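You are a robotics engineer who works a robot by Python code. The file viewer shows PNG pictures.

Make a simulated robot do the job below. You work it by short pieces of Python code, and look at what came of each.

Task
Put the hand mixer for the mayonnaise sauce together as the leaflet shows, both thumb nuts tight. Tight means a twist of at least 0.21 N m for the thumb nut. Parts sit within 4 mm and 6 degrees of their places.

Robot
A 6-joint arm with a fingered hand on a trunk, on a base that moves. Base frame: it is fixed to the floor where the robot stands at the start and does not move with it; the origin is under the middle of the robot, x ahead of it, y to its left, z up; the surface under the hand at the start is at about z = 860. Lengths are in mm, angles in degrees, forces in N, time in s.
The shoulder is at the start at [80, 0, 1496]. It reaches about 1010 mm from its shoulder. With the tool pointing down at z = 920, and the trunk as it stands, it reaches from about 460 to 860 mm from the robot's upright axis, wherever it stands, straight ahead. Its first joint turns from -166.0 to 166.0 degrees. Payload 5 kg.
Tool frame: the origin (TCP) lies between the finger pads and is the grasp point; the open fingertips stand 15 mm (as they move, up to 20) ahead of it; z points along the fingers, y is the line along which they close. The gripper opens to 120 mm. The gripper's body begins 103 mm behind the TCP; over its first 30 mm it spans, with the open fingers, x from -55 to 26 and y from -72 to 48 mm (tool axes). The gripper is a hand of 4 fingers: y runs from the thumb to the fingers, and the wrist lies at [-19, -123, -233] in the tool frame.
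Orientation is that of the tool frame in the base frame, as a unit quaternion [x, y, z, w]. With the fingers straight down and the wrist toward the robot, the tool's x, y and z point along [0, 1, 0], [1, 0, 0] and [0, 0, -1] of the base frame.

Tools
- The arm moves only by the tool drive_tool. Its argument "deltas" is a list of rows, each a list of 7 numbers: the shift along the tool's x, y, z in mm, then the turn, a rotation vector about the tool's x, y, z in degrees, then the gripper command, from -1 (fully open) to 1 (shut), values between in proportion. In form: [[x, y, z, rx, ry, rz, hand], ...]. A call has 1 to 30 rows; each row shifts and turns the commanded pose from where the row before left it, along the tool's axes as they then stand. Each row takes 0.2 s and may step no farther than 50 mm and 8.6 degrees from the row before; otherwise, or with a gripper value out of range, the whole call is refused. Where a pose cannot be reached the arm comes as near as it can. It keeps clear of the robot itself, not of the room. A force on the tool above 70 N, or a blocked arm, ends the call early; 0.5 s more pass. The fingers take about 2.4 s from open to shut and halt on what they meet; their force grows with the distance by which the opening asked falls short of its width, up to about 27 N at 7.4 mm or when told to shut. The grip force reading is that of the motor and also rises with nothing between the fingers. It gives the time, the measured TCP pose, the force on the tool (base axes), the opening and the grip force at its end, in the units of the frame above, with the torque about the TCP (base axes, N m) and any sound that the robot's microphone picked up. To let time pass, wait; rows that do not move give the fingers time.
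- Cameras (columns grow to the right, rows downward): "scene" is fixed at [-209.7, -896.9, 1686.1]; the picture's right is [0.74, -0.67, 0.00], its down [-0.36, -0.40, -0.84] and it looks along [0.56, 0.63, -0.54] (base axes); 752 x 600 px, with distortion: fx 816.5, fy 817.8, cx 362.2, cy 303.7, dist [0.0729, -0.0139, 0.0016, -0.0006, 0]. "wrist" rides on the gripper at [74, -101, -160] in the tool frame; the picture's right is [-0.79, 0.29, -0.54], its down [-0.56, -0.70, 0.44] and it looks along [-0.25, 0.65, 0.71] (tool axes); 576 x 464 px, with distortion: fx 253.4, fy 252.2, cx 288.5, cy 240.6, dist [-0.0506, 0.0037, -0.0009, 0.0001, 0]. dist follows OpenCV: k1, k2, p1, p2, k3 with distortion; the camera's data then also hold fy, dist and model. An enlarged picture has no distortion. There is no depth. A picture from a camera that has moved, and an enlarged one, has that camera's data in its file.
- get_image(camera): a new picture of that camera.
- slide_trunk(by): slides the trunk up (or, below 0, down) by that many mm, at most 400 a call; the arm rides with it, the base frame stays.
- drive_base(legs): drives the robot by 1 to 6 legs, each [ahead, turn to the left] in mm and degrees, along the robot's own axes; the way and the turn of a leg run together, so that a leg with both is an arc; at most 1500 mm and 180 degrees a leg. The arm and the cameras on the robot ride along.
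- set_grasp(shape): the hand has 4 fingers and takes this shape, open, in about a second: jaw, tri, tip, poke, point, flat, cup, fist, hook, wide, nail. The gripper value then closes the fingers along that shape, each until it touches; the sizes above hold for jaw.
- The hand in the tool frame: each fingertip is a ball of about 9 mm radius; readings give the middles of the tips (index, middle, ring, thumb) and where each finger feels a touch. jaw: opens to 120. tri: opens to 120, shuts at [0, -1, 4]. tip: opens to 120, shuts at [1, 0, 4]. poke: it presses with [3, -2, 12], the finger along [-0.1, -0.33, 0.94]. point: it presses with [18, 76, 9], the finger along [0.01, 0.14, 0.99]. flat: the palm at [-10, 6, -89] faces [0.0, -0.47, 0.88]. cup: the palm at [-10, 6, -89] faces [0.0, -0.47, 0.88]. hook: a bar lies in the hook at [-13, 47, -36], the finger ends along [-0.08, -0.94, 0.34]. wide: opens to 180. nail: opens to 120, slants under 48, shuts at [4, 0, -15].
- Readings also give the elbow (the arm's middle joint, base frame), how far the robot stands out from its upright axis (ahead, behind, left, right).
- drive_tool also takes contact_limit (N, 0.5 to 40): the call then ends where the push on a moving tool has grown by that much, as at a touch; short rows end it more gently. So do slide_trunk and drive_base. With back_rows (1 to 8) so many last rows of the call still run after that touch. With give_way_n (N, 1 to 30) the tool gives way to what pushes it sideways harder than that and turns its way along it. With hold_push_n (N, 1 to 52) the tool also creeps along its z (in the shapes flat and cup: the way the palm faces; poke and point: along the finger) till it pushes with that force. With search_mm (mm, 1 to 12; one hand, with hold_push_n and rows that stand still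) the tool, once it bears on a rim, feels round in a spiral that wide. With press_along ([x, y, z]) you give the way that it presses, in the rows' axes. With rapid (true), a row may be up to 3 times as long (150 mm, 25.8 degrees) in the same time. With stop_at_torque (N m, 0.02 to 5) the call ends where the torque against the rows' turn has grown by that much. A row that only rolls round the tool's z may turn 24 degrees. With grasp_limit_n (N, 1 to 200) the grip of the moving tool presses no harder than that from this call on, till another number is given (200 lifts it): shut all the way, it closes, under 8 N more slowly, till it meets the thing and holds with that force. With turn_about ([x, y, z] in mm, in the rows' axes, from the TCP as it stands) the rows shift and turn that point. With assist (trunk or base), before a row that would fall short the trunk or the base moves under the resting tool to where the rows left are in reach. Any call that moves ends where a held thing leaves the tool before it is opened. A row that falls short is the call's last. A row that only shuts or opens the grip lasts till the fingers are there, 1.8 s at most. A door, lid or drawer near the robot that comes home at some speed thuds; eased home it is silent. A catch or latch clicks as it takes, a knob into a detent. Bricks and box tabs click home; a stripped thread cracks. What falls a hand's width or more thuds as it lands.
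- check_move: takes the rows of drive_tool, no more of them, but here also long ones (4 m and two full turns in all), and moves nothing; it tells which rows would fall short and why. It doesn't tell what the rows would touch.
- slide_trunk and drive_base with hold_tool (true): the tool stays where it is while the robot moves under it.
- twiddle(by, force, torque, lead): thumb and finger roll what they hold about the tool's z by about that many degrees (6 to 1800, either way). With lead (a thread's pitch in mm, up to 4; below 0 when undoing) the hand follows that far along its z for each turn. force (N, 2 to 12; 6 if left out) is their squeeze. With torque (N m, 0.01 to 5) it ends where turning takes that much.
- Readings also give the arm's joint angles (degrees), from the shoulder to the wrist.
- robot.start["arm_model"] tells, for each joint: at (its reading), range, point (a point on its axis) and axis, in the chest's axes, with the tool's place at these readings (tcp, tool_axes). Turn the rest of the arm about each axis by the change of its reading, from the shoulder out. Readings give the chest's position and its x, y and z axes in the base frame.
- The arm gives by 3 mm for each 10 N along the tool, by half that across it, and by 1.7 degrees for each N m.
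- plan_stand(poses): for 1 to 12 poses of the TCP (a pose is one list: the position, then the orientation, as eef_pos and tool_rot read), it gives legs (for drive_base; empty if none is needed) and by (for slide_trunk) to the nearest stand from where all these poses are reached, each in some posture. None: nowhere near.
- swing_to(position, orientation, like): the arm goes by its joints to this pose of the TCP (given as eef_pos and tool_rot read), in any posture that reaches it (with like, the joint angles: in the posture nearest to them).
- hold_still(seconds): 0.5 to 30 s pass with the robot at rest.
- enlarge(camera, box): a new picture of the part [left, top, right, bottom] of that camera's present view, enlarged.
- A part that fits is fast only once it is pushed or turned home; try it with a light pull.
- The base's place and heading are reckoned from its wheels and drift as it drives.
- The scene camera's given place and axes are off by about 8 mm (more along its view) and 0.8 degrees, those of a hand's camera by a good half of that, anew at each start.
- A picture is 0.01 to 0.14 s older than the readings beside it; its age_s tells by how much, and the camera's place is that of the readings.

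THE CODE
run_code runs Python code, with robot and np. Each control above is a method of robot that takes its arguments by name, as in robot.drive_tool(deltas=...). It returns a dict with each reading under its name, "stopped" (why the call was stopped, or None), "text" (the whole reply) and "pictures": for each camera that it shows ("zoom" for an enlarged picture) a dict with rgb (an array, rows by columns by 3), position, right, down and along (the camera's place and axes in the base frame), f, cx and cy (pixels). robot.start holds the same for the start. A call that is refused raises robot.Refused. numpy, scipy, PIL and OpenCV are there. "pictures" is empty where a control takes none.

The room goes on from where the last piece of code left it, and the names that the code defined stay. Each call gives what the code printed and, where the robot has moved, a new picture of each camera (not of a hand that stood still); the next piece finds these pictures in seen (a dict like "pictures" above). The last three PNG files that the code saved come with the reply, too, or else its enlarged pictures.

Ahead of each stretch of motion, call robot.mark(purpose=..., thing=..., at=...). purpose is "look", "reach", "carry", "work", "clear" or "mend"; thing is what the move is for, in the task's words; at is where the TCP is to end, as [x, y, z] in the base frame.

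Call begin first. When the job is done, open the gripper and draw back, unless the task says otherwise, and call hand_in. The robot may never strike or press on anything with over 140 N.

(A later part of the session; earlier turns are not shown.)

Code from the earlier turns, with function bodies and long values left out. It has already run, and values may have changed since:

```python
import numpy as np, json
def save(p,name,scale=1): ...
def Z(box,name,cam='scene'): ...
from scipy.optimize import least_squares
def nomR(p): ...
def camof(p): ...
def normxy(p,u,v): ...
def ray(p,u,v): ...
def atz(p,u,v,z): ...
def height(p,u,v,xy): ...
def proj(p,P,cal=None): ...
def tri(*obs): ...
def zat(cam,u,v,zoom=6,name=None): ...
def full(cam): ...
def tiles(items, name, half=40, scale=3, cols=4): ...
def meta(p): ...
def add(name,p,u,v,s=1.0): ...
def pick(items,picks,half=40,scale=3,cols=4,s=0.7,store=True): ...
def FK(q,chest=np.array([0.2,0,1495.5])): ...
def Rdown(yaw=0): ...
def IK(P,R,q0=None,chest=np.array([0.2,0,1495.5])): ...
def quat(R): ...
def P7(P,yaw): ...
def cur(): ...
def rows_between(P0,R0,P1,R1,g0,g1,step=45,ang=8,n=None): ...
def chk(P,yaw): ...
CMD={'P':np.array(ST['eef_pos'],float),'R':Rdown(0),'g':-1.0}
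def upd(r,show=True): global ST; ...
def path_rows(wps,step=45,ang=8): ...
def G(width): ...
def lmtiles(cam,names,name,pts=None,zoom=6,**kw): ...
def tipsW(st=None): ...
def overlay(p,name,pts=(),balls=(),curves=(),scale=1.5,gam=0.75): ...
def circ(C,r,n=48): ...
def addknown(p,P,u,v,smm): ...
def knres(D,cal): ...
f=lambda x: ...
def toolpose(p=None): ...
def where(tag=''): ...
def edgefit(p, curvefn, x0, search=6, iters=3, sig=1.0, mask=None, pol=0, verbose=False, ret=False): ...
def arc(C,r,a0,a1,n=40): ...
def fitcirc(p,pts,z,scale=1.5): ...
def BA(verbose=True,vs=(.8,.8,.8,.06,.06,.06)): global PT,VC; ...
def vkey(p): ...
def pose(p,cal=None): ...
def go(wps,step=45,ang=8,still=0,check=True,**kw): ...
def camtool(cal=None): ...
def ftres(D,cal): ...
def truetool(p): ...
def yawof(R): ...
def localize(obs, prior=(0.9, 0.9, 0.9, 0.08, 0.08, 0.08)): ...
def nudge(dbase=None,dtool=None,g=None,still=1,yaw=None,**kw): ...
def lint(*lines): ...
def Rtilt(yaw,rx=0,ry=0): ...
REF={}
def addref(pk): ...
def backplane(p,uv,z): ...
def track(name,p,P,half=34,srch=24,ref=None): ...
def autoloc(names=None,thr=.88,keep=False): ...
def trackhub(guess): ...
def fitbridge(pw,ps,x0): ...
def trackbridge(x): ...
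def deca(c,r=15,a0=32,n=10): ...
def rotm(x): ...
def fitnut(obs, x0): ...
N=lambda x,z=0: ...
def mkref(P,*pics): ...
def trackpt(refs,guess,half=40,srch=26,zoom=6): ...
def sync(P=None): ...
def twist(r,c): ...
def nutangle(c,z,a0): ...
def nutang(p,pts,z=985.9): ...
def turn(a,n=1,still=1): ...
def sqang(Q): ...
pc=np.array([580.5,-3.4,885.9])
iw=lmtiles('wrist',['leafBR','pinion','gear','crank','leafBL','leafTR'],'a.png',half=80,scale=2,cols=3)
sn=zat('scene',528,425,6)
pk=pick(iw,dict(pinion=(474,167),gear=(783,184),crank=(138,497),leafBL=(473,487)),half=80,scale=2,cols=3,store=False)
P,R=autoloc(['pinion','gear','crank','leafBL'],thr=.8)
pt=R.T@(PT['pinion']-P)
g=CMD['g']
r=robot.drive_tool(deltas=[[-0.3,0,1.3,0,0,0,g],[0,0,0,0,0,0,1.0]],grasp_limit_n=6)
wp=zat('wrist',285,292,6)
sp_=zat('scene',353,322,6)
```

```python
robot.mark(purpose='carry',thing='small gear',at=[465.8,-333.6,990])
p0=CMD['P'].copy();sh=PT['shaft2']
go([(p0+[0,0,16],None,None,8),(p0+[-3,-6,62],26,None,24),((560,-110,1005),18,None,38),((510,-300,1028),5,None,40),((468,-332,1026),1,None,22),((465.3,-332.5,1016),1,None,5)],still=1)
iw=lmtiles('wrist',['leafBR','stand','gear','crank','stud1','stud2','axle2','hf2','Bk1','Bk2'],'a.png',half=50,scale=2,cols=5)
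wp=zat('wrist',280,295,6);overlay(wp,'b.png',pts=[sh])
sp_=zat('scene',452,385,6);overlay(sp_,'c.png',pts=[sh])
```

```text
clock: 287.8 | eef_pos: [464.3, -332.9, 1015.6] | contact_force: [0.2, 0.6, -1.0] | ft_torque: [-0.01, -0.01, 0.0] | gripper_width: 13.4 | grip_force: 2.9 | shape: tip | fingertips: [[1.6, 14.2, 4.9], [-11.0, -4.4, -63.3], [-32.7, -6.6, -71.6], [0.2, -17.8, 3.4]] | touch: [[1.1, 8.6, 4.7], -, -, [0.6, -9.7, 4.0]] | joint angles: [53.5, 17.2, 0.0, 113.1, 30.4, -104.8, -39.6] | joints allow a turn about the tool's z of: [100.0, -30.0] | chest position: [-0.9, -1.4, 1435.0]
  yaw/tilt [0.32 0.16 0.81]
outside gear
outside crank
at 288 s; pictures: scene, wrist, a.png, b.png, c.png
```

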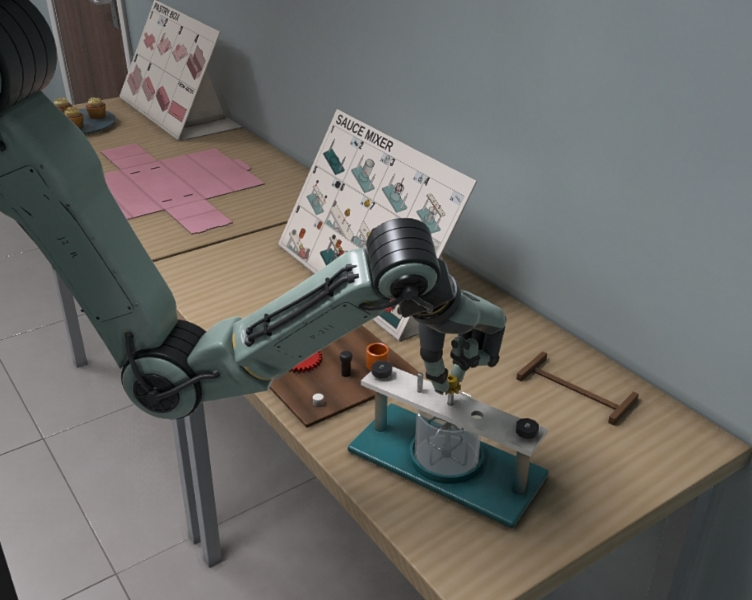

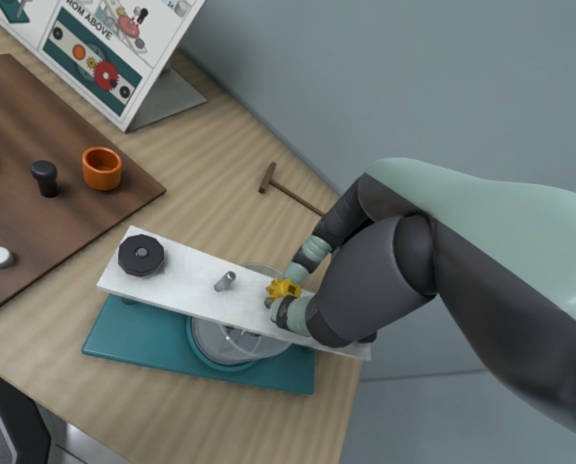

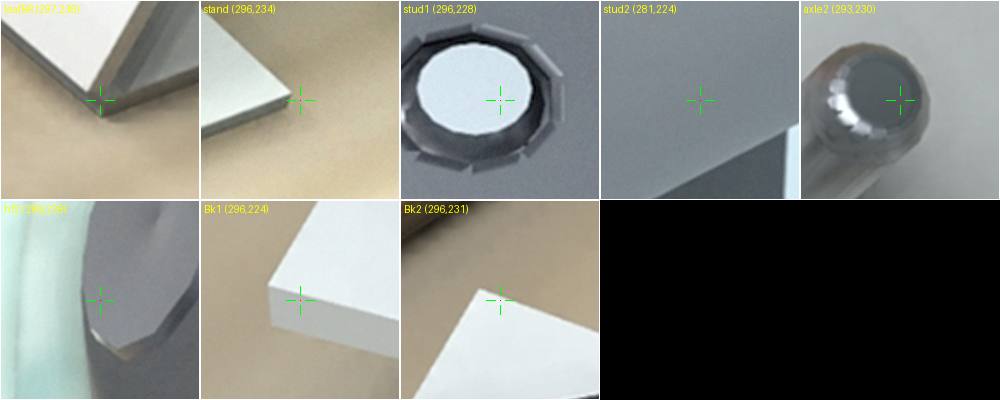

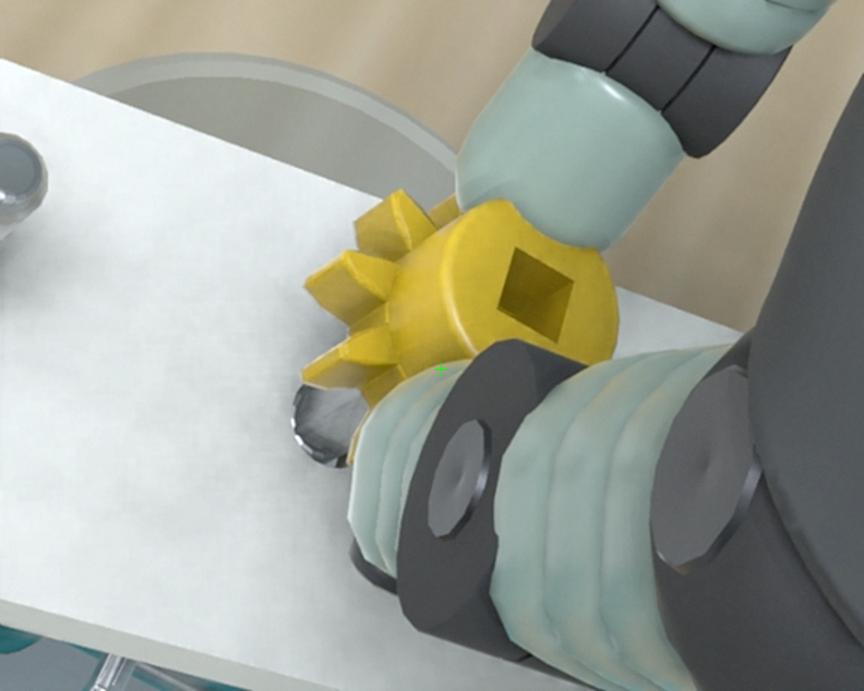

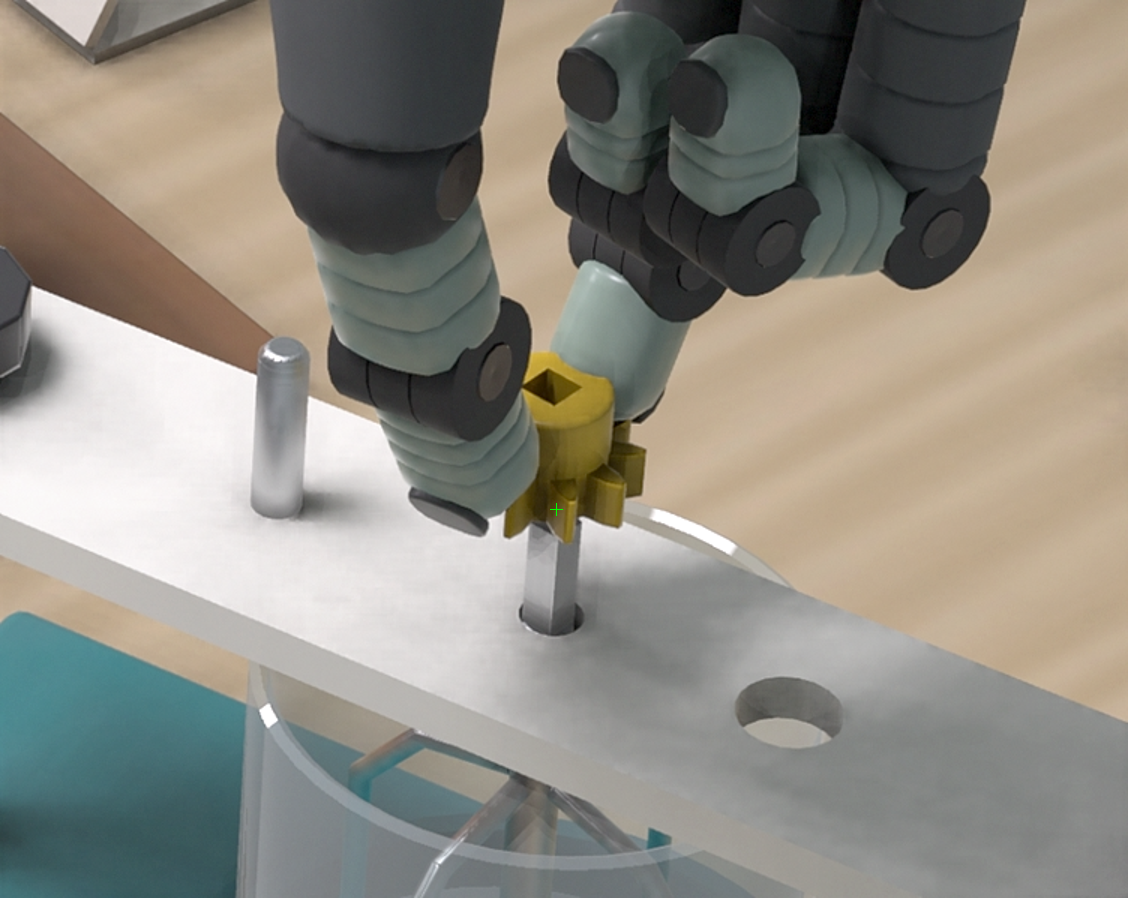

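```python
for k in('Bk1','Bk2'): REF.pop(k,None)
REF.pop('pinion',None);REF.pop('nut1',None);REF.pop('nut2',None);REF['stud1']=[]
pk=pick(iw,dict(leafBR=(89,91),stand=(291,94),stud1=(474,89),axle2=(885,92)),half=50,scale=2,cols=5);addref(pk)
BA(False);P,R=truetool(wp);print(P,yawof(R),P-CMD['P'])
pk=pick(iw,dict(Ck1=(269,284),Ck2=(479,289)),half=50,scale=2,cols=5,store=False);addref(pk)
for k in pk: PT[k]=atz(*pk[k],971.25);print(k,PT[k])
def fitmodel(obs,V,x0,tag=''):
    def res(x):
        r=[]
        for p,u,v,k in obs:
            e=proj(p,x[:3]+V[k]@rotm(x).T)-[u,v];r+=list(e[np.argmin((e**2).sum(1))])
        return r
    s=least_squares(res,x0,loss='soft_l1');print(tag,s.x,'rms',np.sqrt(np.mean(s.fun**2)).round(2));return s.x
VP={'s':deca([0,0,0],3.25*2**.5,45,4),'t':deca([0,0,-9.6],14.5,18),'b':deca([0,0,-17.9],14.5,18)}
O=lambda p,k,L:[(p,f(u),f(v),k) for u,v in L]
ob=O(wp,'s',[(516,247),(574,281),(560,344),(499,308)])+O(wp,'t',[(400,191),(347,251),(341,350)])+O(wp,'b',[(355,221),(305,286),(302,379),(349,462)])
ob+=O(sp_,'s',[(549,369),(581,386),(553,405),(523,388)])+O(sp_,'t',[(644,451),(623,484),(572,502)])+O(sp_,'b',[(643,494),(621,526),(569,542),(507,537)])
xp=fitmodel(ob,VP,[*(P+[-1,0,-1]),0,0,4],'pinion');pb=xp[:3]+rotm(xp)@[0,0,-17.9];print('bottom',pb,'to shaft',PT['shaft2']-pb)
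pts=[q for k in VP for q in xp[:3]+VP[k]@rotm(xp).T]
overlay(wp,'b.png',pts=pts);overlay(sp_,'c.png',pts=pts,curves=[deca([*PT['shaft2'][:2],z],2.8*2**.5,48.8,4) for z in np.arange(972,988,2.)])
```

```text
scene [ 5.24  1.12 14.07 -0.19  0.1  -0.21] [1.31 1.15 1.24 0.05 0.05 0.05]
wrist [-3.23  3.53  3.63 -0.07 -0.27  0.09] [0.37 0.39 0.48 0.06 0.06 0.04]
(326.4, -173.0, 1170.8) [ 0.08 -0.17  0.97  0.03  0.    0.02]
(355.9, 120.2, 1063.4) [ 0.74  0.33 -0.88  0.01  0.02  0.  ]
(363.5, -260.6, 1176.0) [ 0.84  0.65  0.66  0.    0.01 -0.  ]
(366.2, -263.4, 1245.9) [ 0.29 -0.41 -0.28  0.02  0.03 -0.07]
(371.6, -261.5, 1102.0) [ 0.19  0.42 -0.31 -0.05  0.01  0.05]
(371.9, -266.4, 1144.4) [-0.19 -0.07 -0.47 -0.   -0.03  0.02]
(381.4, -387.8, 1167.6) [-0.77 -0.21 -0.32 -0.02 -0.05 -0.07]
(408.5, 238.9, 1172.1) [-0.64 -0.97  0.73  0.02  0.01 -0.05]
(412.6, 238.7, 1127.6) [-0.29  0.18 -0.33 -0.02 -0.    0.04]
(446.4, 457.3, 1179.1) [-0.16 -0.33 -0.07  0.01 -0.01 -0.01]
(455.5, -9.8, 1063.7) [ 1.06  0.51  0.19 -0.03  0.04  0.  ]
(576.0, 304.4, 1317.3) [-0.89 -0.17  0.36  0.02  0.01  0.05]
(638.7, -294.4, 1170.7) [-0.54 -0.12 -0.26  0.02 -0.04  0.02]
[ 464.63 -332.53 1014.46] [0.36 0.16 0.83] [-0.67 -0.03 -1.54]
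Ck1 [ 409.13 -216.47  971.25]
Ck2 [ 459.21 -203.71  971.25]
pinion [ 464.64 -331.6  1013.15   -0.05    0.91    4.08] rms 1.24
bottom [ 464.35 -331.62  995.25] to shaft [ 1.39 -1.95 -4.24]
at 288 s; pictures: b.png, c.png
```

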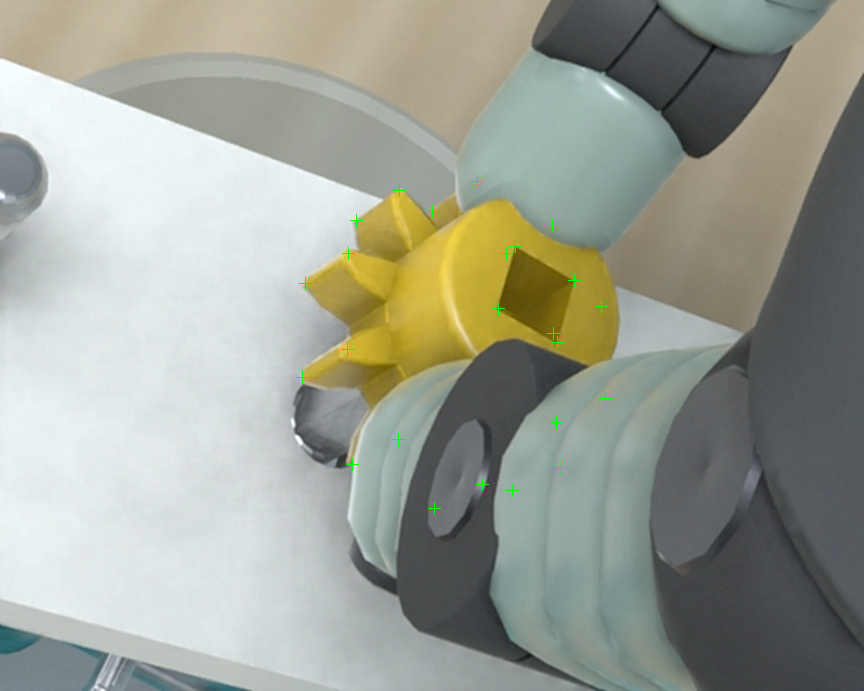

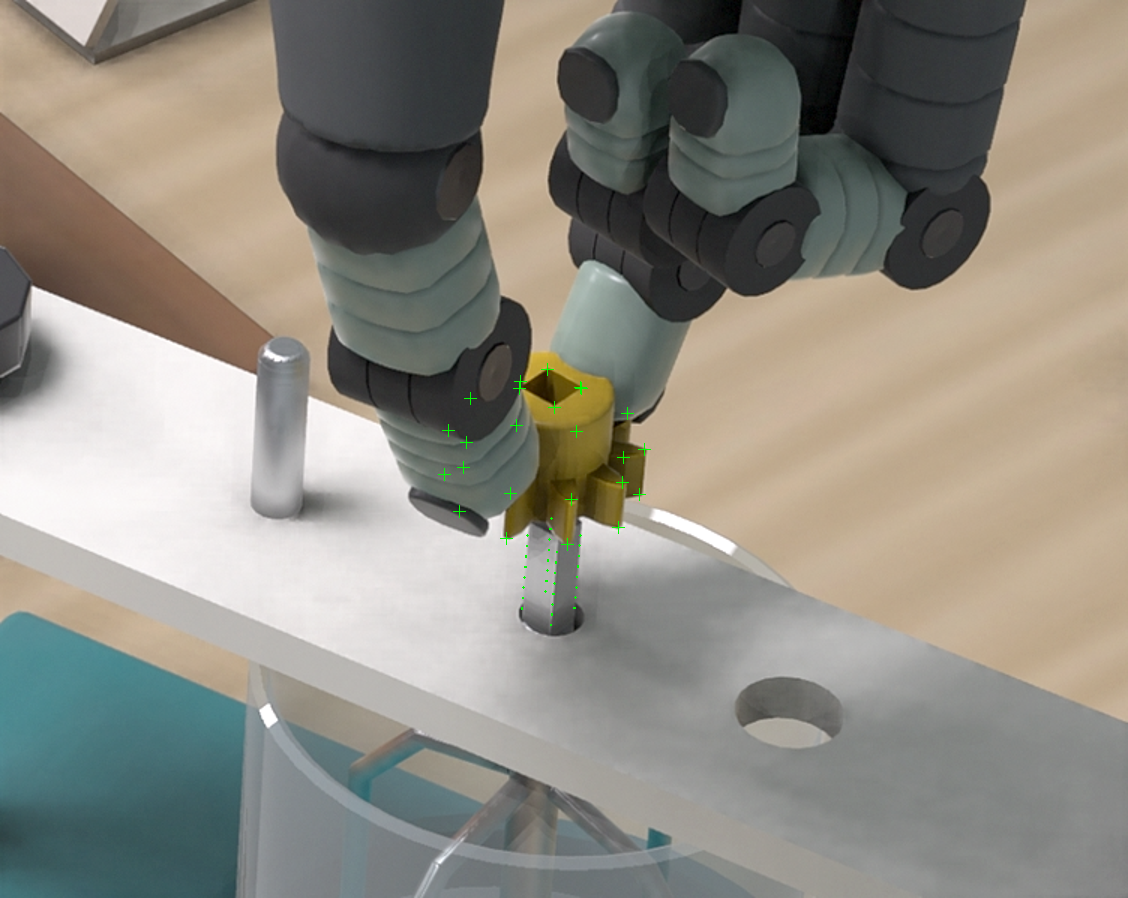

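```python
LM3=['leafBR','stand','stud1','axle2','Ck1','Ck2']
pref=mkref(xp[:3],wp,sp_)
nudge(dbase=[1.1,-1.6,-2.3])
P2,R2=autoloc(LM3);Q,pics=trackpt(pref,xp[:3]+P2-P,half=30);d=PT['shaft2']-(pb+Q-xp[:3]);print('to shaft',d)
if np.hypot(*d[:2])<1.3:
    p0=CMD['P'].copy();dd=0.7*d*[1,1,0]
    r=go([(p0+dd+[0,0,-1],None),(p0+dd+[0,0,d[2]-21.5],None,None,1.8)],contact_limit=2.5,check=False)
    P2,R2=autoloc(LM3);Q,pics=trackpt(pref,xp[:3]+P2-P,half=30)
    if r['stopped']: CMD['P']=np.array([*(p0+dd)[:2],P2[2]+1])
overlay(pics[0],'b.png',pts=[Q]);overlay(pics[1],'c.png',pts=[Q])
```

```text
clock: 288.3 | eef_pos: [466.4, -333.8, 1013.2] | contact_force: [0.0, -0.2, -0.9] | ft_torque: [-0.03, 0.0, -0.01] | gripper_width: 13.4 | grip_force: 3.2 | shape: tip | fingertips: [[1.6, 14.2, 4.9], [-11.0, -4.4, -63.3], [-32.7, -6.6, -71.6], [0.2, -17.8, 3.4]] | touch: [[1.3, 8.7, 4.6], -, -, [0.0, -9.5, 4.4]] | joint angles: [53.4, 17.3, 0.0, 112.5, 30.3, -104.3, -39.8] | joints allow a turn about the tool's z of: [110.0, -30.0] | chest position: [-0.8, -1.3, 1435.0]
  yaw/tilt [0.24 0.24 0.81]
[('leafBR', 1.0), ('stand', 1.0), ('stud1', 0.99), ('axle2', 1.0), ('Ck1', 1.0), ('Ck2', 0.99)]
loc [ 0.28  0.02 -0.16  0.01  0.   -0.03] res [-0.7  0.9  0.7 -0.5  0.6 -0.  -0.1  0.  -0.1  0.1 -0.3 -0.4]
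TRUE [ 466.34 -333.77 1012.14] [0.35 0.16 0.82] minus cmd [-0.06  0.33 -1.56]
wrist ncc 1.0; scene ncc 1.0; -> [ 466.38 -332.87 1010.83] [0.02, 0.02]
to shaft [-0.36 -0.68 -1.92]
clock: 291.4 | eef_pos: [466.3, -335.1, 989.0] | contact_force: [-0.3, 0.0, 0.3] | ft_torque: [-0.02, -0.01, -0.03] | gripper_width: 13.4 | grip_force: 3.2 | shape: tip | fingertips: [[1.6, 14.2, 4.9], [-11.0, -4.4, -63.3], [-32.7, -6.6, -71.6], [0.2, -17.8, 3.4]] | touch: [[0.8, 8.6, 5.6], -, -, [0.7, -9.8, 4.8]] | joint angles: [53.4, 15.6, 0.0, 110.6, 29.9, -101.2, -41.7] | joints allow a turn about the tool's z of: [110.0, -30.0] | chest position: [-0.9, -1.0, 1435.0]
  yaw/tilt [0.32 0.16 0.81]
[('leafBR', 1.0), ('stand', 1.0), ('stud1', 1.0), ('axle2', 0.99), ('Ck1', 0.99), ('Ck2', 0.89)]
loc [ 0.01 -0.41 -0.28  0.02  0.04  0.03] res [ 0.3 -0.4  0.1  0.   0.2  0.3 -0.  -0.7 -0.5 -0.1  0.2  0.5]
TRUE [ 466.21 -333.85  989.57] [0.31 0.13 0.84] minus cmd [ 0.06  0.72 -0.7 ]
wrist ncc 0.39; scene ncc 0.77; -> [ 466.21 -333.04  988.42] [0.04, 0.04]
at 291 s; pictures: scene, wrist, b.png, c.png
```

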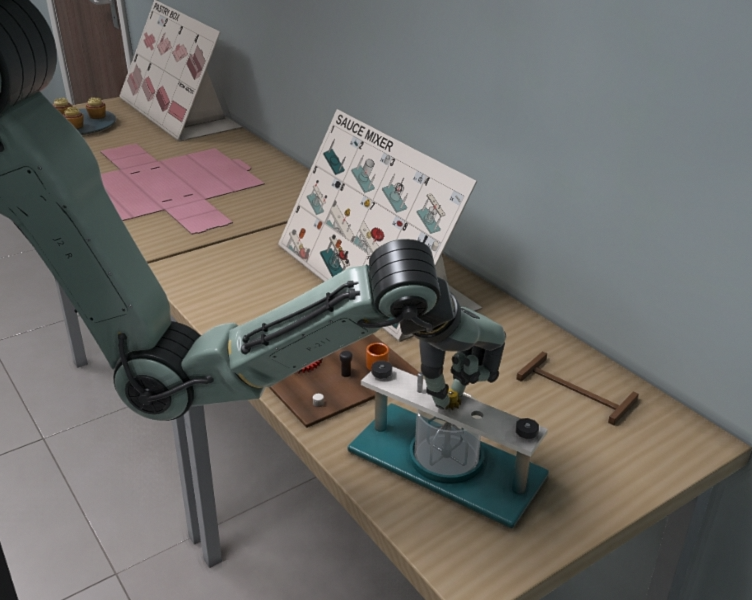

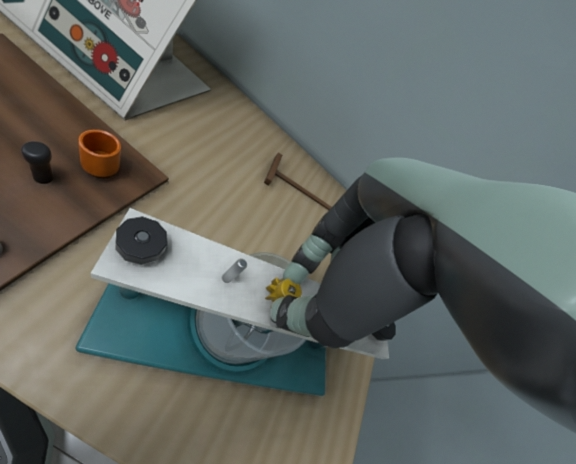

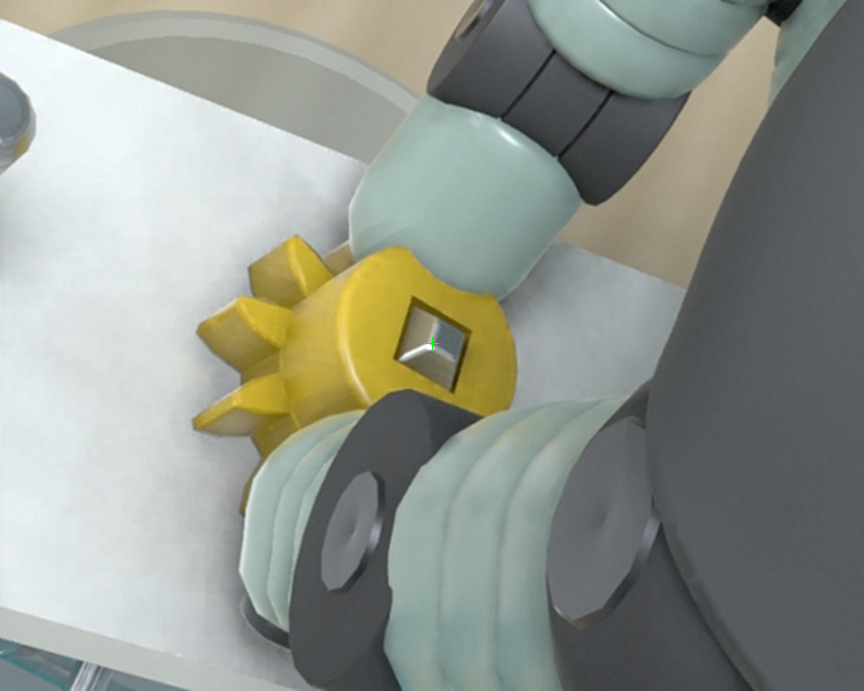

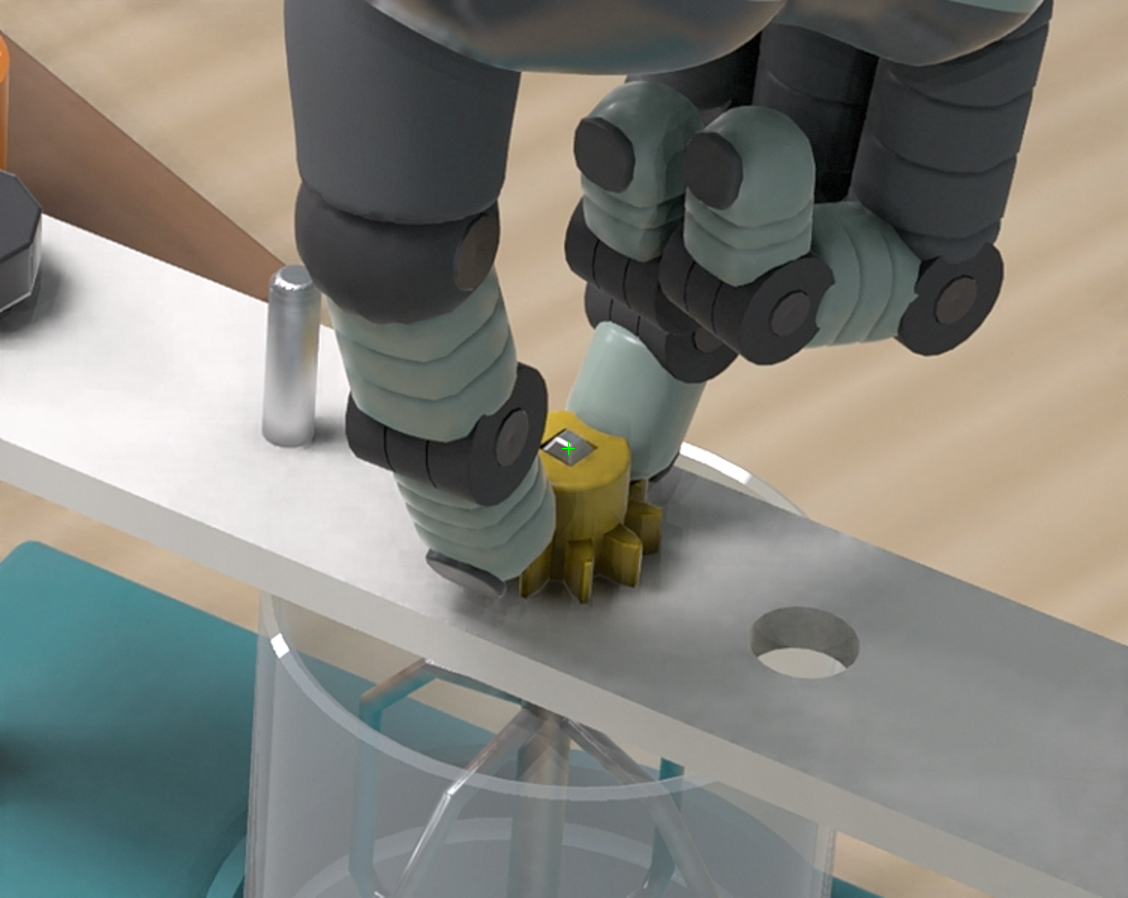

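```python
robot.mark(purpose='clear',thing='small gear',at=[470,-325,1025])
r=robot.drive_tool(deltas=[[0,0,0,0,0,0,G(22)],[0,0,0,0,0,0,G(32)]]);upd(r);CMD['g']=G(32)
go([((466,-334,1008),1,G(36),18),((476,-328,1028),3,G(44),22)])
P,R=autoloc(LM3)
wp=zat('wrist',*proj(full('wrist'),PT['shaft2']-[0,0,8]),6);overlay(wp,'b.png')
sp_=zat('scene',452,395,6);overlay(sp_,'c.png')
robot.mark(purpose='reach',thing='big gear',at=[458.5,-9.5,882])
upd(robot.set_grasp(shape='tri'));CMD['g']=-1.0
gc=np.array([458.5,-9.5,887.9])
go([((478,-200,1030),8,G(105)),((462,-40,975),15,G(94),40),((458.5,-9.5,935),16.5,G(92),26),((458.5,-9.5,905),16.5,G(92),16)],still=1)
```

```text
clock: 293.2 | eef_pos: [466.5, -335.1, 988.8] | contact_force: [-0.4, 0.3, -1.1] | mean force: [0.06, -0.12, 0.45] | ft_torque: [-0.01, 0.0, 0.0] | gripper_width: 30.2 | grip_force: 0.1 | shape: tip | fingertips: [[0.7, 24.9, 5.4], [-10.6, -3.9, -56.5], [-32.4, -8.0, -66.0], [-0.1, -26.1, 4.0]] | joint angles: [53.4, 15.6, 0.0, 110.6, 29.9, -101.2, -41.7] | joints allow a turn about the tool's z of: [110.0, -30.0] | chest position: [-0.8, -1.1, 1435.0]
  yaw/tilt [0.32 0.16 0.81]
clock: 294.3 | eef_pos: [475.5, -329.1, 1027.5] | contact_force: [0.1, -0.1, 0.4] | ft_torque: [-0.03, 0.0, -0.01] | gripper_width: 41.4 | grip_force: 0.1 | shape: tip | fingertips: [[-0.1, 30.9, 4.6], [-10.8, -3.9, -55.0], [-32.4, -8.0, -66.0], [0.1, -32.0, 4.0]] | joint angles: [52.2, 18.8, 0.0, 113.1, 30.7, -106.2, -39.3] | joints allow a turn about the tool's z of: [100.0, -20.0] | chest position: [-0.8, -1.0, 1435.0]
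  yaw/tilt [0.08 0.24 2.59]
[('leafBR', 1.0), ('stand', 1.0), ('stud1', 0.99), ('axle2', 0.99), ('Ck1', 0.99), ('Ck2', 0.94)]
loc [-0.46  0.39 -0.02  0.   -0.01  0.04] res [-0.7  0.5  0.5 -0.5  0.6 -0.5 -0.5  0.7 -0.3 -0.1  0.3 -0.1]
TRUE [ 475.25 -327.55 1026.81] [0.09 0.1  2.63] minus cmd [-0.75  0.45 -1.19]
clock: 295.2 | eef_pos: [475.6, -329.2, 1027.4] | contact_force: [-0.8, 0.1, 0.2] | ft_torque: [0.02, 0.0, -0.01] | gripper_width: 112.0 | grip_force: 0.1 | shape: tri | fingertips: [[10.9, 68.5, 3.6], [-11.6, 64.9, 5.6], [-32.4, -8.0, -66.0], [-0.2, -69.2, 2.0]] | joint angles: [52.2, 18.8, 0.0, 113.0, 30.8, -106.2, -39.3] | chest position: [-0.7, -1.1, 1435.0]
  yaw/tilt [0.08 0.24 2.59]
clock: 298.2 | eef_pos: [458.9, -8.0, 904.5] | contact_force: [-0.8, 0.7, 0.2] | ft_torque: [0.02, -0.01, -0.01] | gripper_width: 94.2 | grip_force: 0.0 | shape: tri | fingertips: [[10.6, 55.6, 5.0], [-11.6, 55.4, 4.5], [-32.4, -8.0, -66.0], [0.2, -55.7, 4.6]] | joint angles: [13.0, -12.6, 0.0, 127.4, 17.3, -81.9, -26.6] | joints allow a turn about the tool's z of: [90.0, -60.0] | chest position: [-0.8, -0.8, 1435.0]
  yaw/tilt [ 0.08 -0.08 16.26]
at 298 s; pictures: scene, wrist, b.png, c.png
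```

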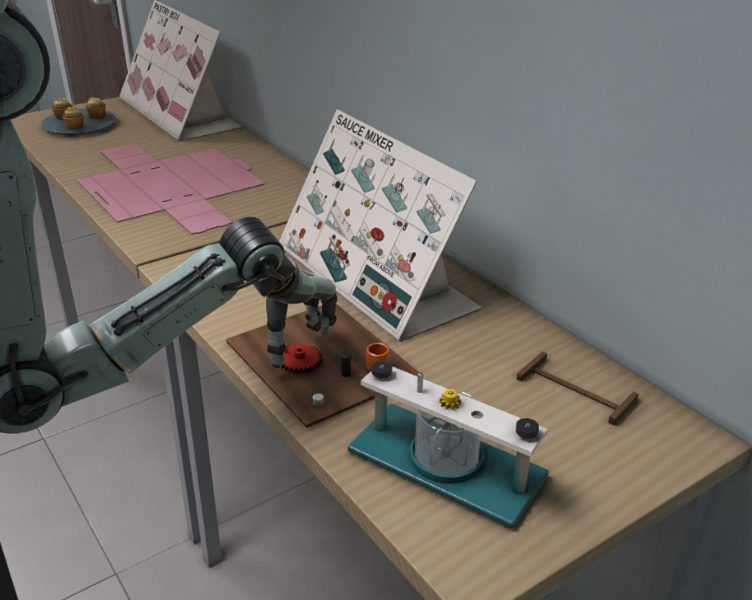

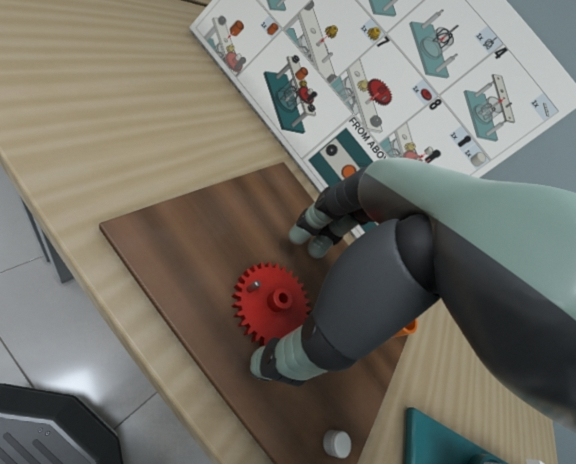

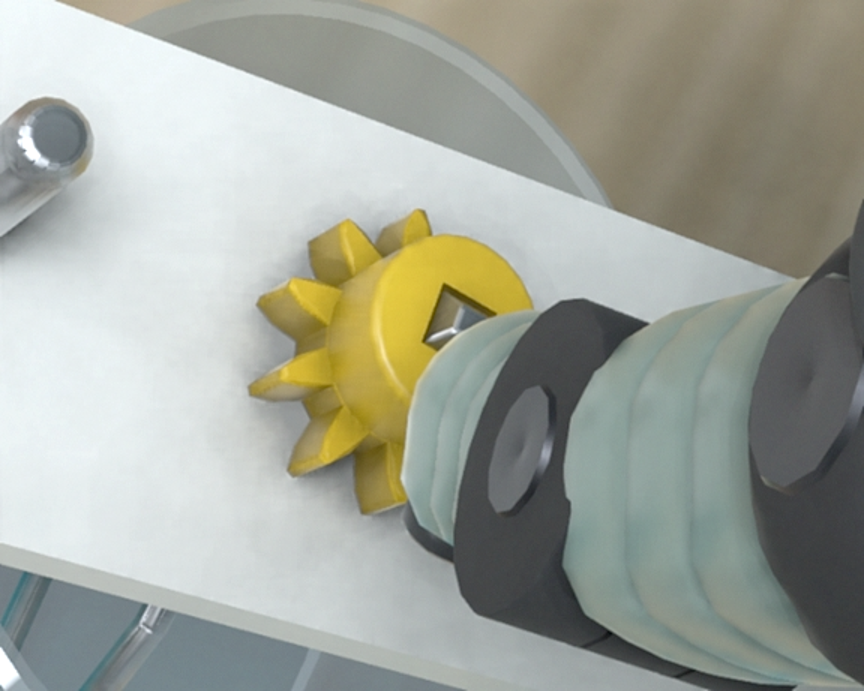

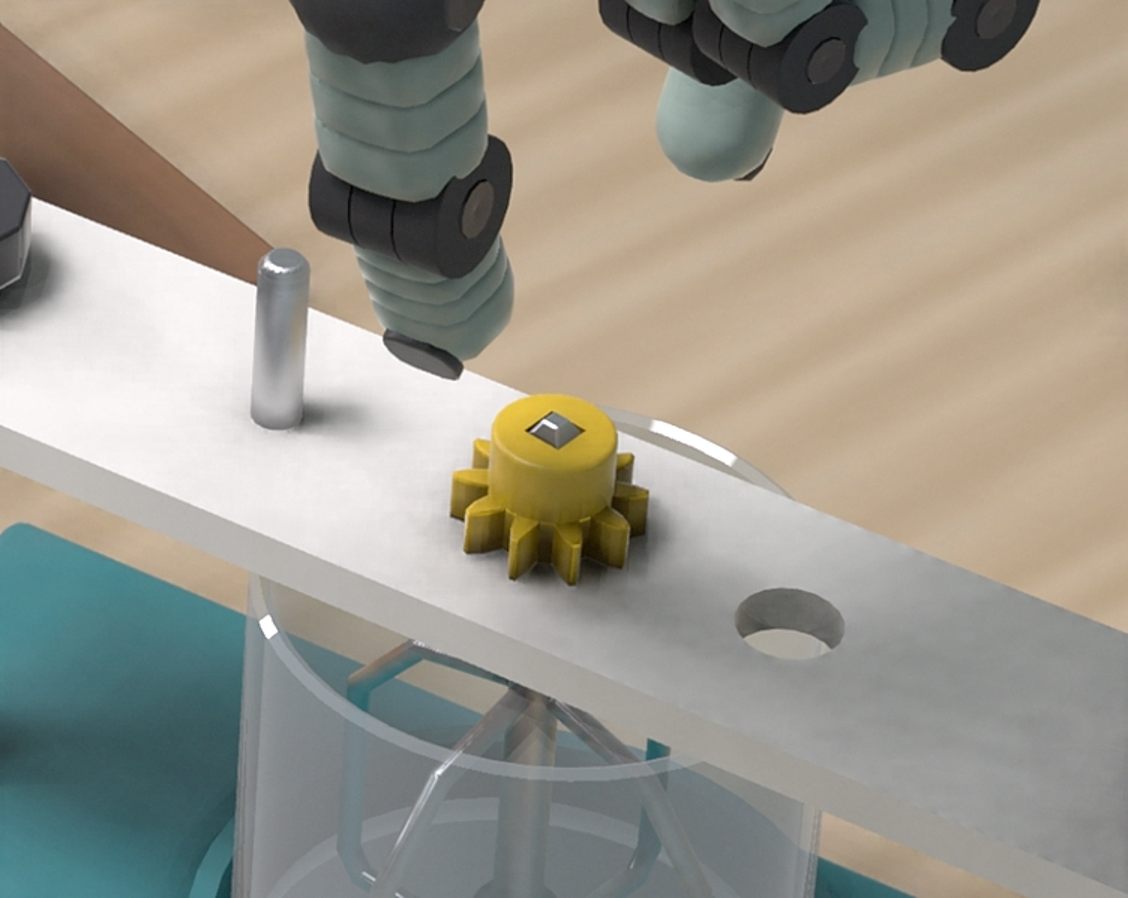

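```python
ob=O(wp,'s',[(445,285),(423,342)])+O(wp,'t',[(420,210),(347,220),(293,280),(283,372)])+O(wp,'b',[(308,242),(258,302),(250,391),(290,474),(364,513)])
ob+=O(sp_,'s',[(554,411),(584,430),(558,448),(527,431)])+O(sp_,'t',[(633,455),(649,492),(629,526),(576,543),(513,539),(468,512),(453,474),(475,440)])+O(sp_,'b',[(646,535),(625,568),(574,584),(511,579),(466,552),(451,514)])
xp=fitmodel(ob,VP,[466,-333.3,989,0,0,4],'pinion')
ax=PT['axle2'];lc=np.degrees(np.arctan2(*(ax-xp[:3])[[1,0]]));print('line',lc,np.linalg.norm((ax-xp[:3])[:2]))
gap=(xp[5]-lc+18)%36-18;tooth=(lc+180-gap*12.5/35.2);print('gap off line',gap,'gear tooth at',tooth,tooth%(360/28))
iw=lmtiles('wrist',['leafBL','gear','crank','cap','funnel','knob'],'a.png',half=80,scale=2,cols=3)
wg=zat('wrist',272,305,4.5);overlay(wg,'b.png')
sg=zat('scene',300,355,6);overlay(sg,'c.png')
```

```text
pinion [ 466.14 -333.15  988.33    0.14    0.51    4.01] rms 1.06
line 104.72402533889563 47.203623659560286
gap off line 7.2841644164412855 gear tooth at 282.13731922510254 12.137319225102534
at 298 s; pictures: a.png, b.png, c.png
```

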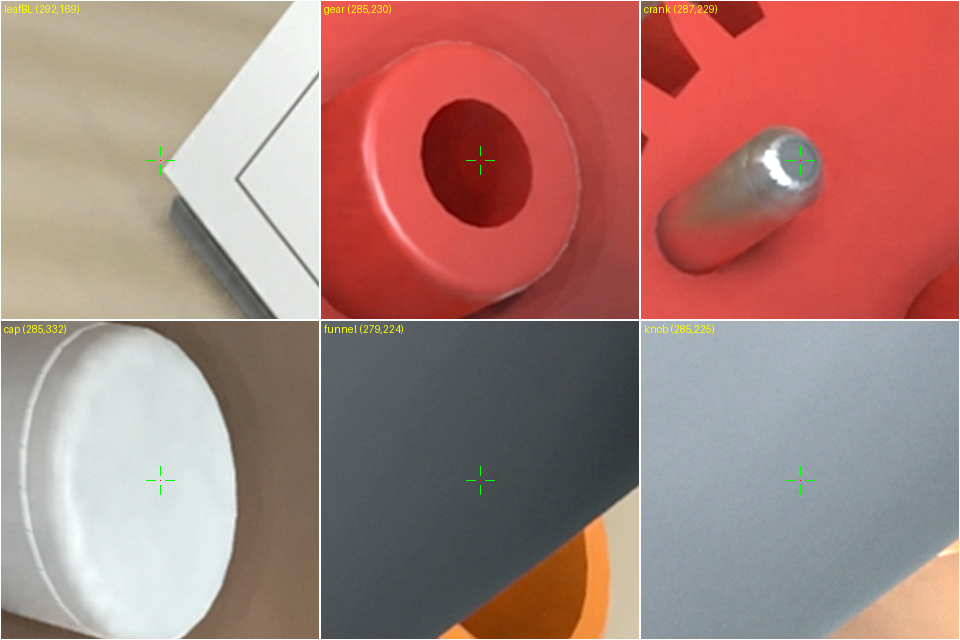

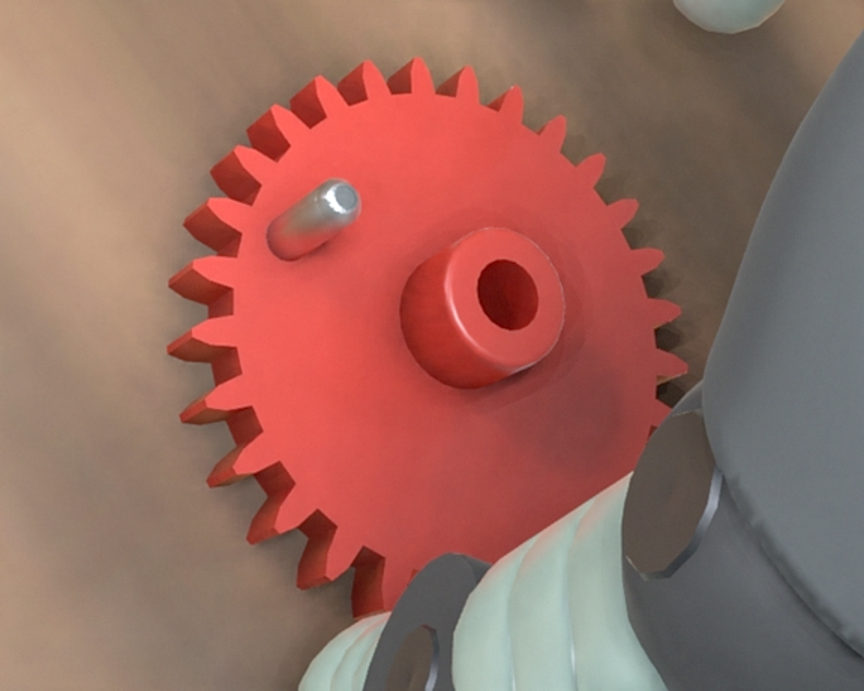

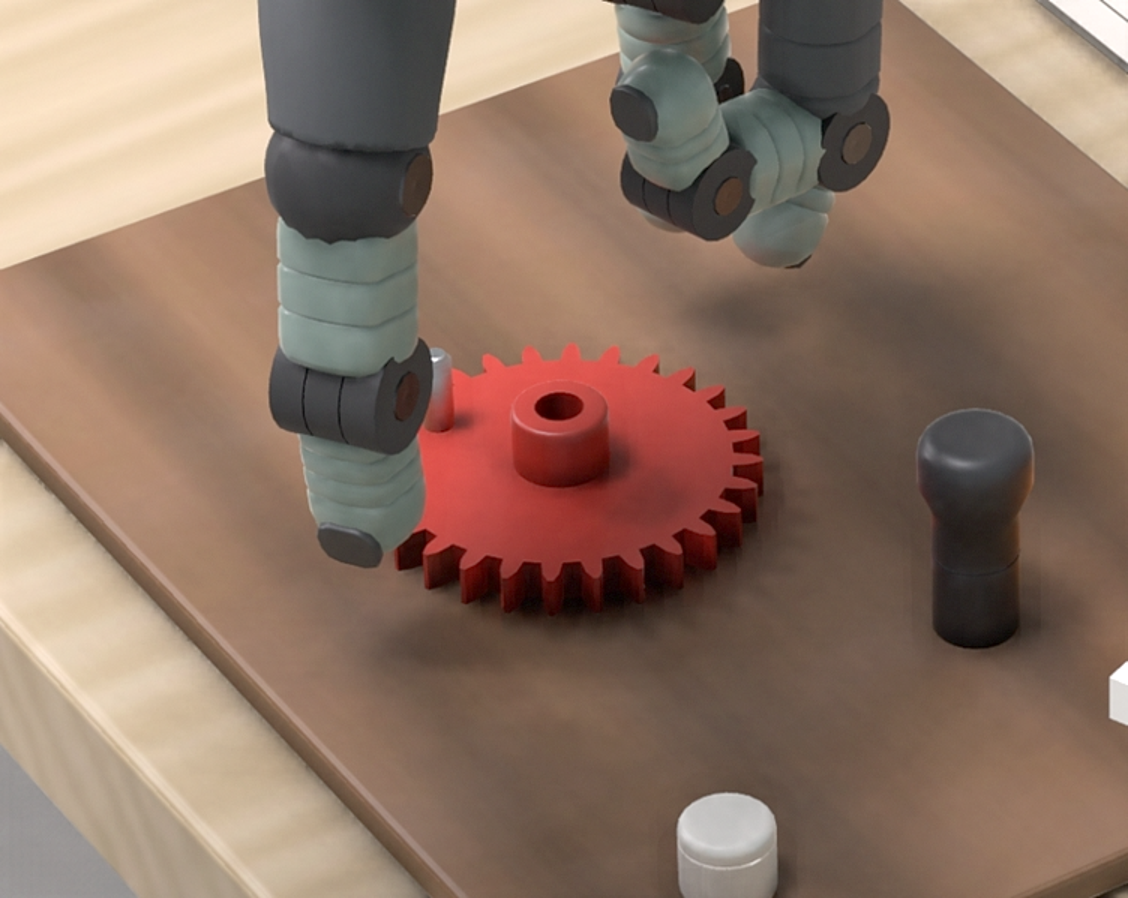

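```python
PINION=xp.copy()
pk=pick(iw,dict(leafBL=(162,171),gear=(476,163),crank=(796,161)),half=80,scale=2,cols=3);addref(pk)
addref(pick(iw,dict(cap=(152,481)),half=80,scale=2,cols=3,s=2.))
BA(False);P,R=truetool(wg);print(P,yawof(R),PT['cap'],PT['gear'])
VG={'c':np.zeros((1,3)),'k':np.array([[25.9*np.cos(np.radians(116.0)),25.9*np.sin(np.radians(116.0)),4.1]]),'t':deca([0,0,-11.9],37.2,0,28),'b':deca([0,0,-19.7],37.2,0,28)}
obt=O(wg,'t',[(417,57),(469,66),(517,86),(563,116),(603,154),(636,201),(663,253),(681,311),(687,369),(368,60),(319,75),(276,105),(239,147),(209,201),(194,263)])+O(sg,'t',[(572,344),(616,347),(656,355),(694,370),(724,388),(746,410),(759,433),(763,459),(552,581),(595,579),(509,577)])
obb=O(wg,'b',[(184,224),(169,284),(168,350),(181,418),(209,485),(249,542),(299,587)])+O(sg,'b',[(552,614),(596,612),(508,611),(467,603),(429,588),(639,602),(679,588)])
for nm,ob_ in(('top',obt),('bot',obb)):
    V={'t':deca([0,0,0],37.2,0,28),'b':deca([0,0,0],37.2,0,28)};fitmodel(ob_,V,[458.5,-9.5,876 if nm=='top' else 868,0,0,-2.75],nm)
gt=R.T@(np.array([458.5,-9.5,876])-P);print(gt)
p0=CMD['P']+CMD['R']@[gt[0],gt[1]+0.5,0]
go([(p0+[0,0,-17],None,G(88))])
r=go([(p0+[0,0,-27],None,G(88),1.25)],contact_limit=2,check=False)
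P,R=autoloc(['leafBL','gear','crank','cap']);print(R.T@(np.array([458.5,-9.5,876])-P))
sg=zat('scene',300,355,6);overlay(sg,'c.png')
```

```text
scene [ 5.03  1.19 13.97 -0.19  0.11 -0.22] [1.29 1.14 1.23 0.05 0.05 0.05]
wrist [-3.23  3.57  3.57 -0.05 -0.27  0.09] [0.36 0.39 0.47 0.06 0.06 0.04]
(326.4, -173.0, 1170.8) [ 0.06 -0.16  0.98  0.02 -0.    0.02]
(342.6, 34.4, 1064.4) [ 0.29 -0.09 -0.55  0.06 -0.01 -0.01]
(355.9, 120.2, 1063.4) [ 0.68  0.31 -0.73 -0.    0.02  0.  ]
(363.5, -260.6, 1176.0) [ 0.82  0.67  0.69  0.    0.01 -0.  ]
(366.2, -263.4, 1245.9) [ 0.28 -0.37 -0.25  0.02  0.03 -0.07]
(371.6, -261.5, 1102.0) [ 0.17  0.43 -0.26 -0.06  0.01  0.05]
(371.9, -266.4, 1144.4) [-0.21 -0.05 -0.42 -0.01 -0.03  0.02]
(381.4, -387.8, 1167.6) [-0.81 -0.19 -0.29 -0.02 -0.05 -0.07]
(408.5, 238.9, 1172.1) [-0.66 -0.99  0.78  0.01  0.01 -0.06]
(412.6, 238.7, 1127.6) [-0.3   0.19 -0.28 -0.03 -0.    0.04]
(446.4, 457.3, 1179.1) [-0.17 -0.32 -0.03  0.01 -0.01 -0.01]
(455.5, -9.8, 1063.7) [ 1.01  0.45  0.24 -0.03  0.05  0.01]
(576.0, 304.4, 1317.3) [-0.9  -0.15  0.38  0.02  0.01  0.05]
(638.7, -294.4, 1170.7) [-0.53 -0.12 -0.21  0.02 -0.03  0.02]
[459.41  -7.69 904.6 ] [ 0.07 -0.09 16.24] [ 410.31 -117.49  881.14] [458.57  -9.29 887.71]
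top [458.7   -9.42 875.72   0.36   0.42  -2.7 ] rms 0.71
bot [458.69  -9.88 867.32  -1.45   0.76  -3.44] rms 0.8
[-1.52 -1.43 28.59]
clock: 298.8 | eef_pos: [457.6, -9.2, 887.4] | contact_force: [0.6, 0.3, -0.5] | ft_torque: [-0.02, 0.03, -0.02] | gripper_width: 90.3 | grip_force: 4.4 | shape: tri | fingertips: [[10.6, 55.6, 5.0], [-12.3, 53.0, 5.5], [-32.4, -8.0, -66.0], [-0.5, -55.7, 3.8]] | joint angles: [13.3, -13.4, 0.0, 125.2, 17.7, -79.1, -27.9] | joints allow a turn about the tool's z of: [100.0, -60.0] | chest position: [-0.8, -0.9, 1435.0]
  yaw/tilt [ 0.16  0.   16.42]
clock: 300.6 | eef_pos: [458.6, -9.9, 882.7] | contact_force: [0.3, -0.4, 1.8] | ft_torque: [-0.02, -0.07, -0.03] | gripper_width: 86.7 | grip_force: 0.1 | shape: tri | fingertips: [[10.9, 53.5, 4.6], [-12.3, 53.0, 5.5], [-32.4, -8.0, -66.0], [0.3, -53.4, 3.3]] | touch: [-, [-16.2, 52.6, 14.9], -, -] | joint angles: [13.4, -13.8, 0.0, 124.6, 17.8, -78.1, -28.3] | joints allow a turn about the tool's z of: [100.0, -70.0] | chest position: [-0.9, -0.9, 1435.0] | stopped in row 7: the force on the tool changed by as much as was asked; the commanded pose now lies on the row's line, as far along as the tool got
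  yaw/tilt [ 0.08 -0.08 16.26]
[('gear', 0.99), ('crank', 0.99)]
loc [ 0.23 -2.09 -0.31  0.03  0.01  0.  ] res [ 0.4  0.3 -0.3 -0.5]
TRUE [458.56  -9.8  881.5 ] [-0.01 -0.17 16.19] minus cmd [ 0.52  1.42 -1.2 ]
[0.31 0.01 5.5 ]
at 301 s; pictures: scene, wrist, c.png
```

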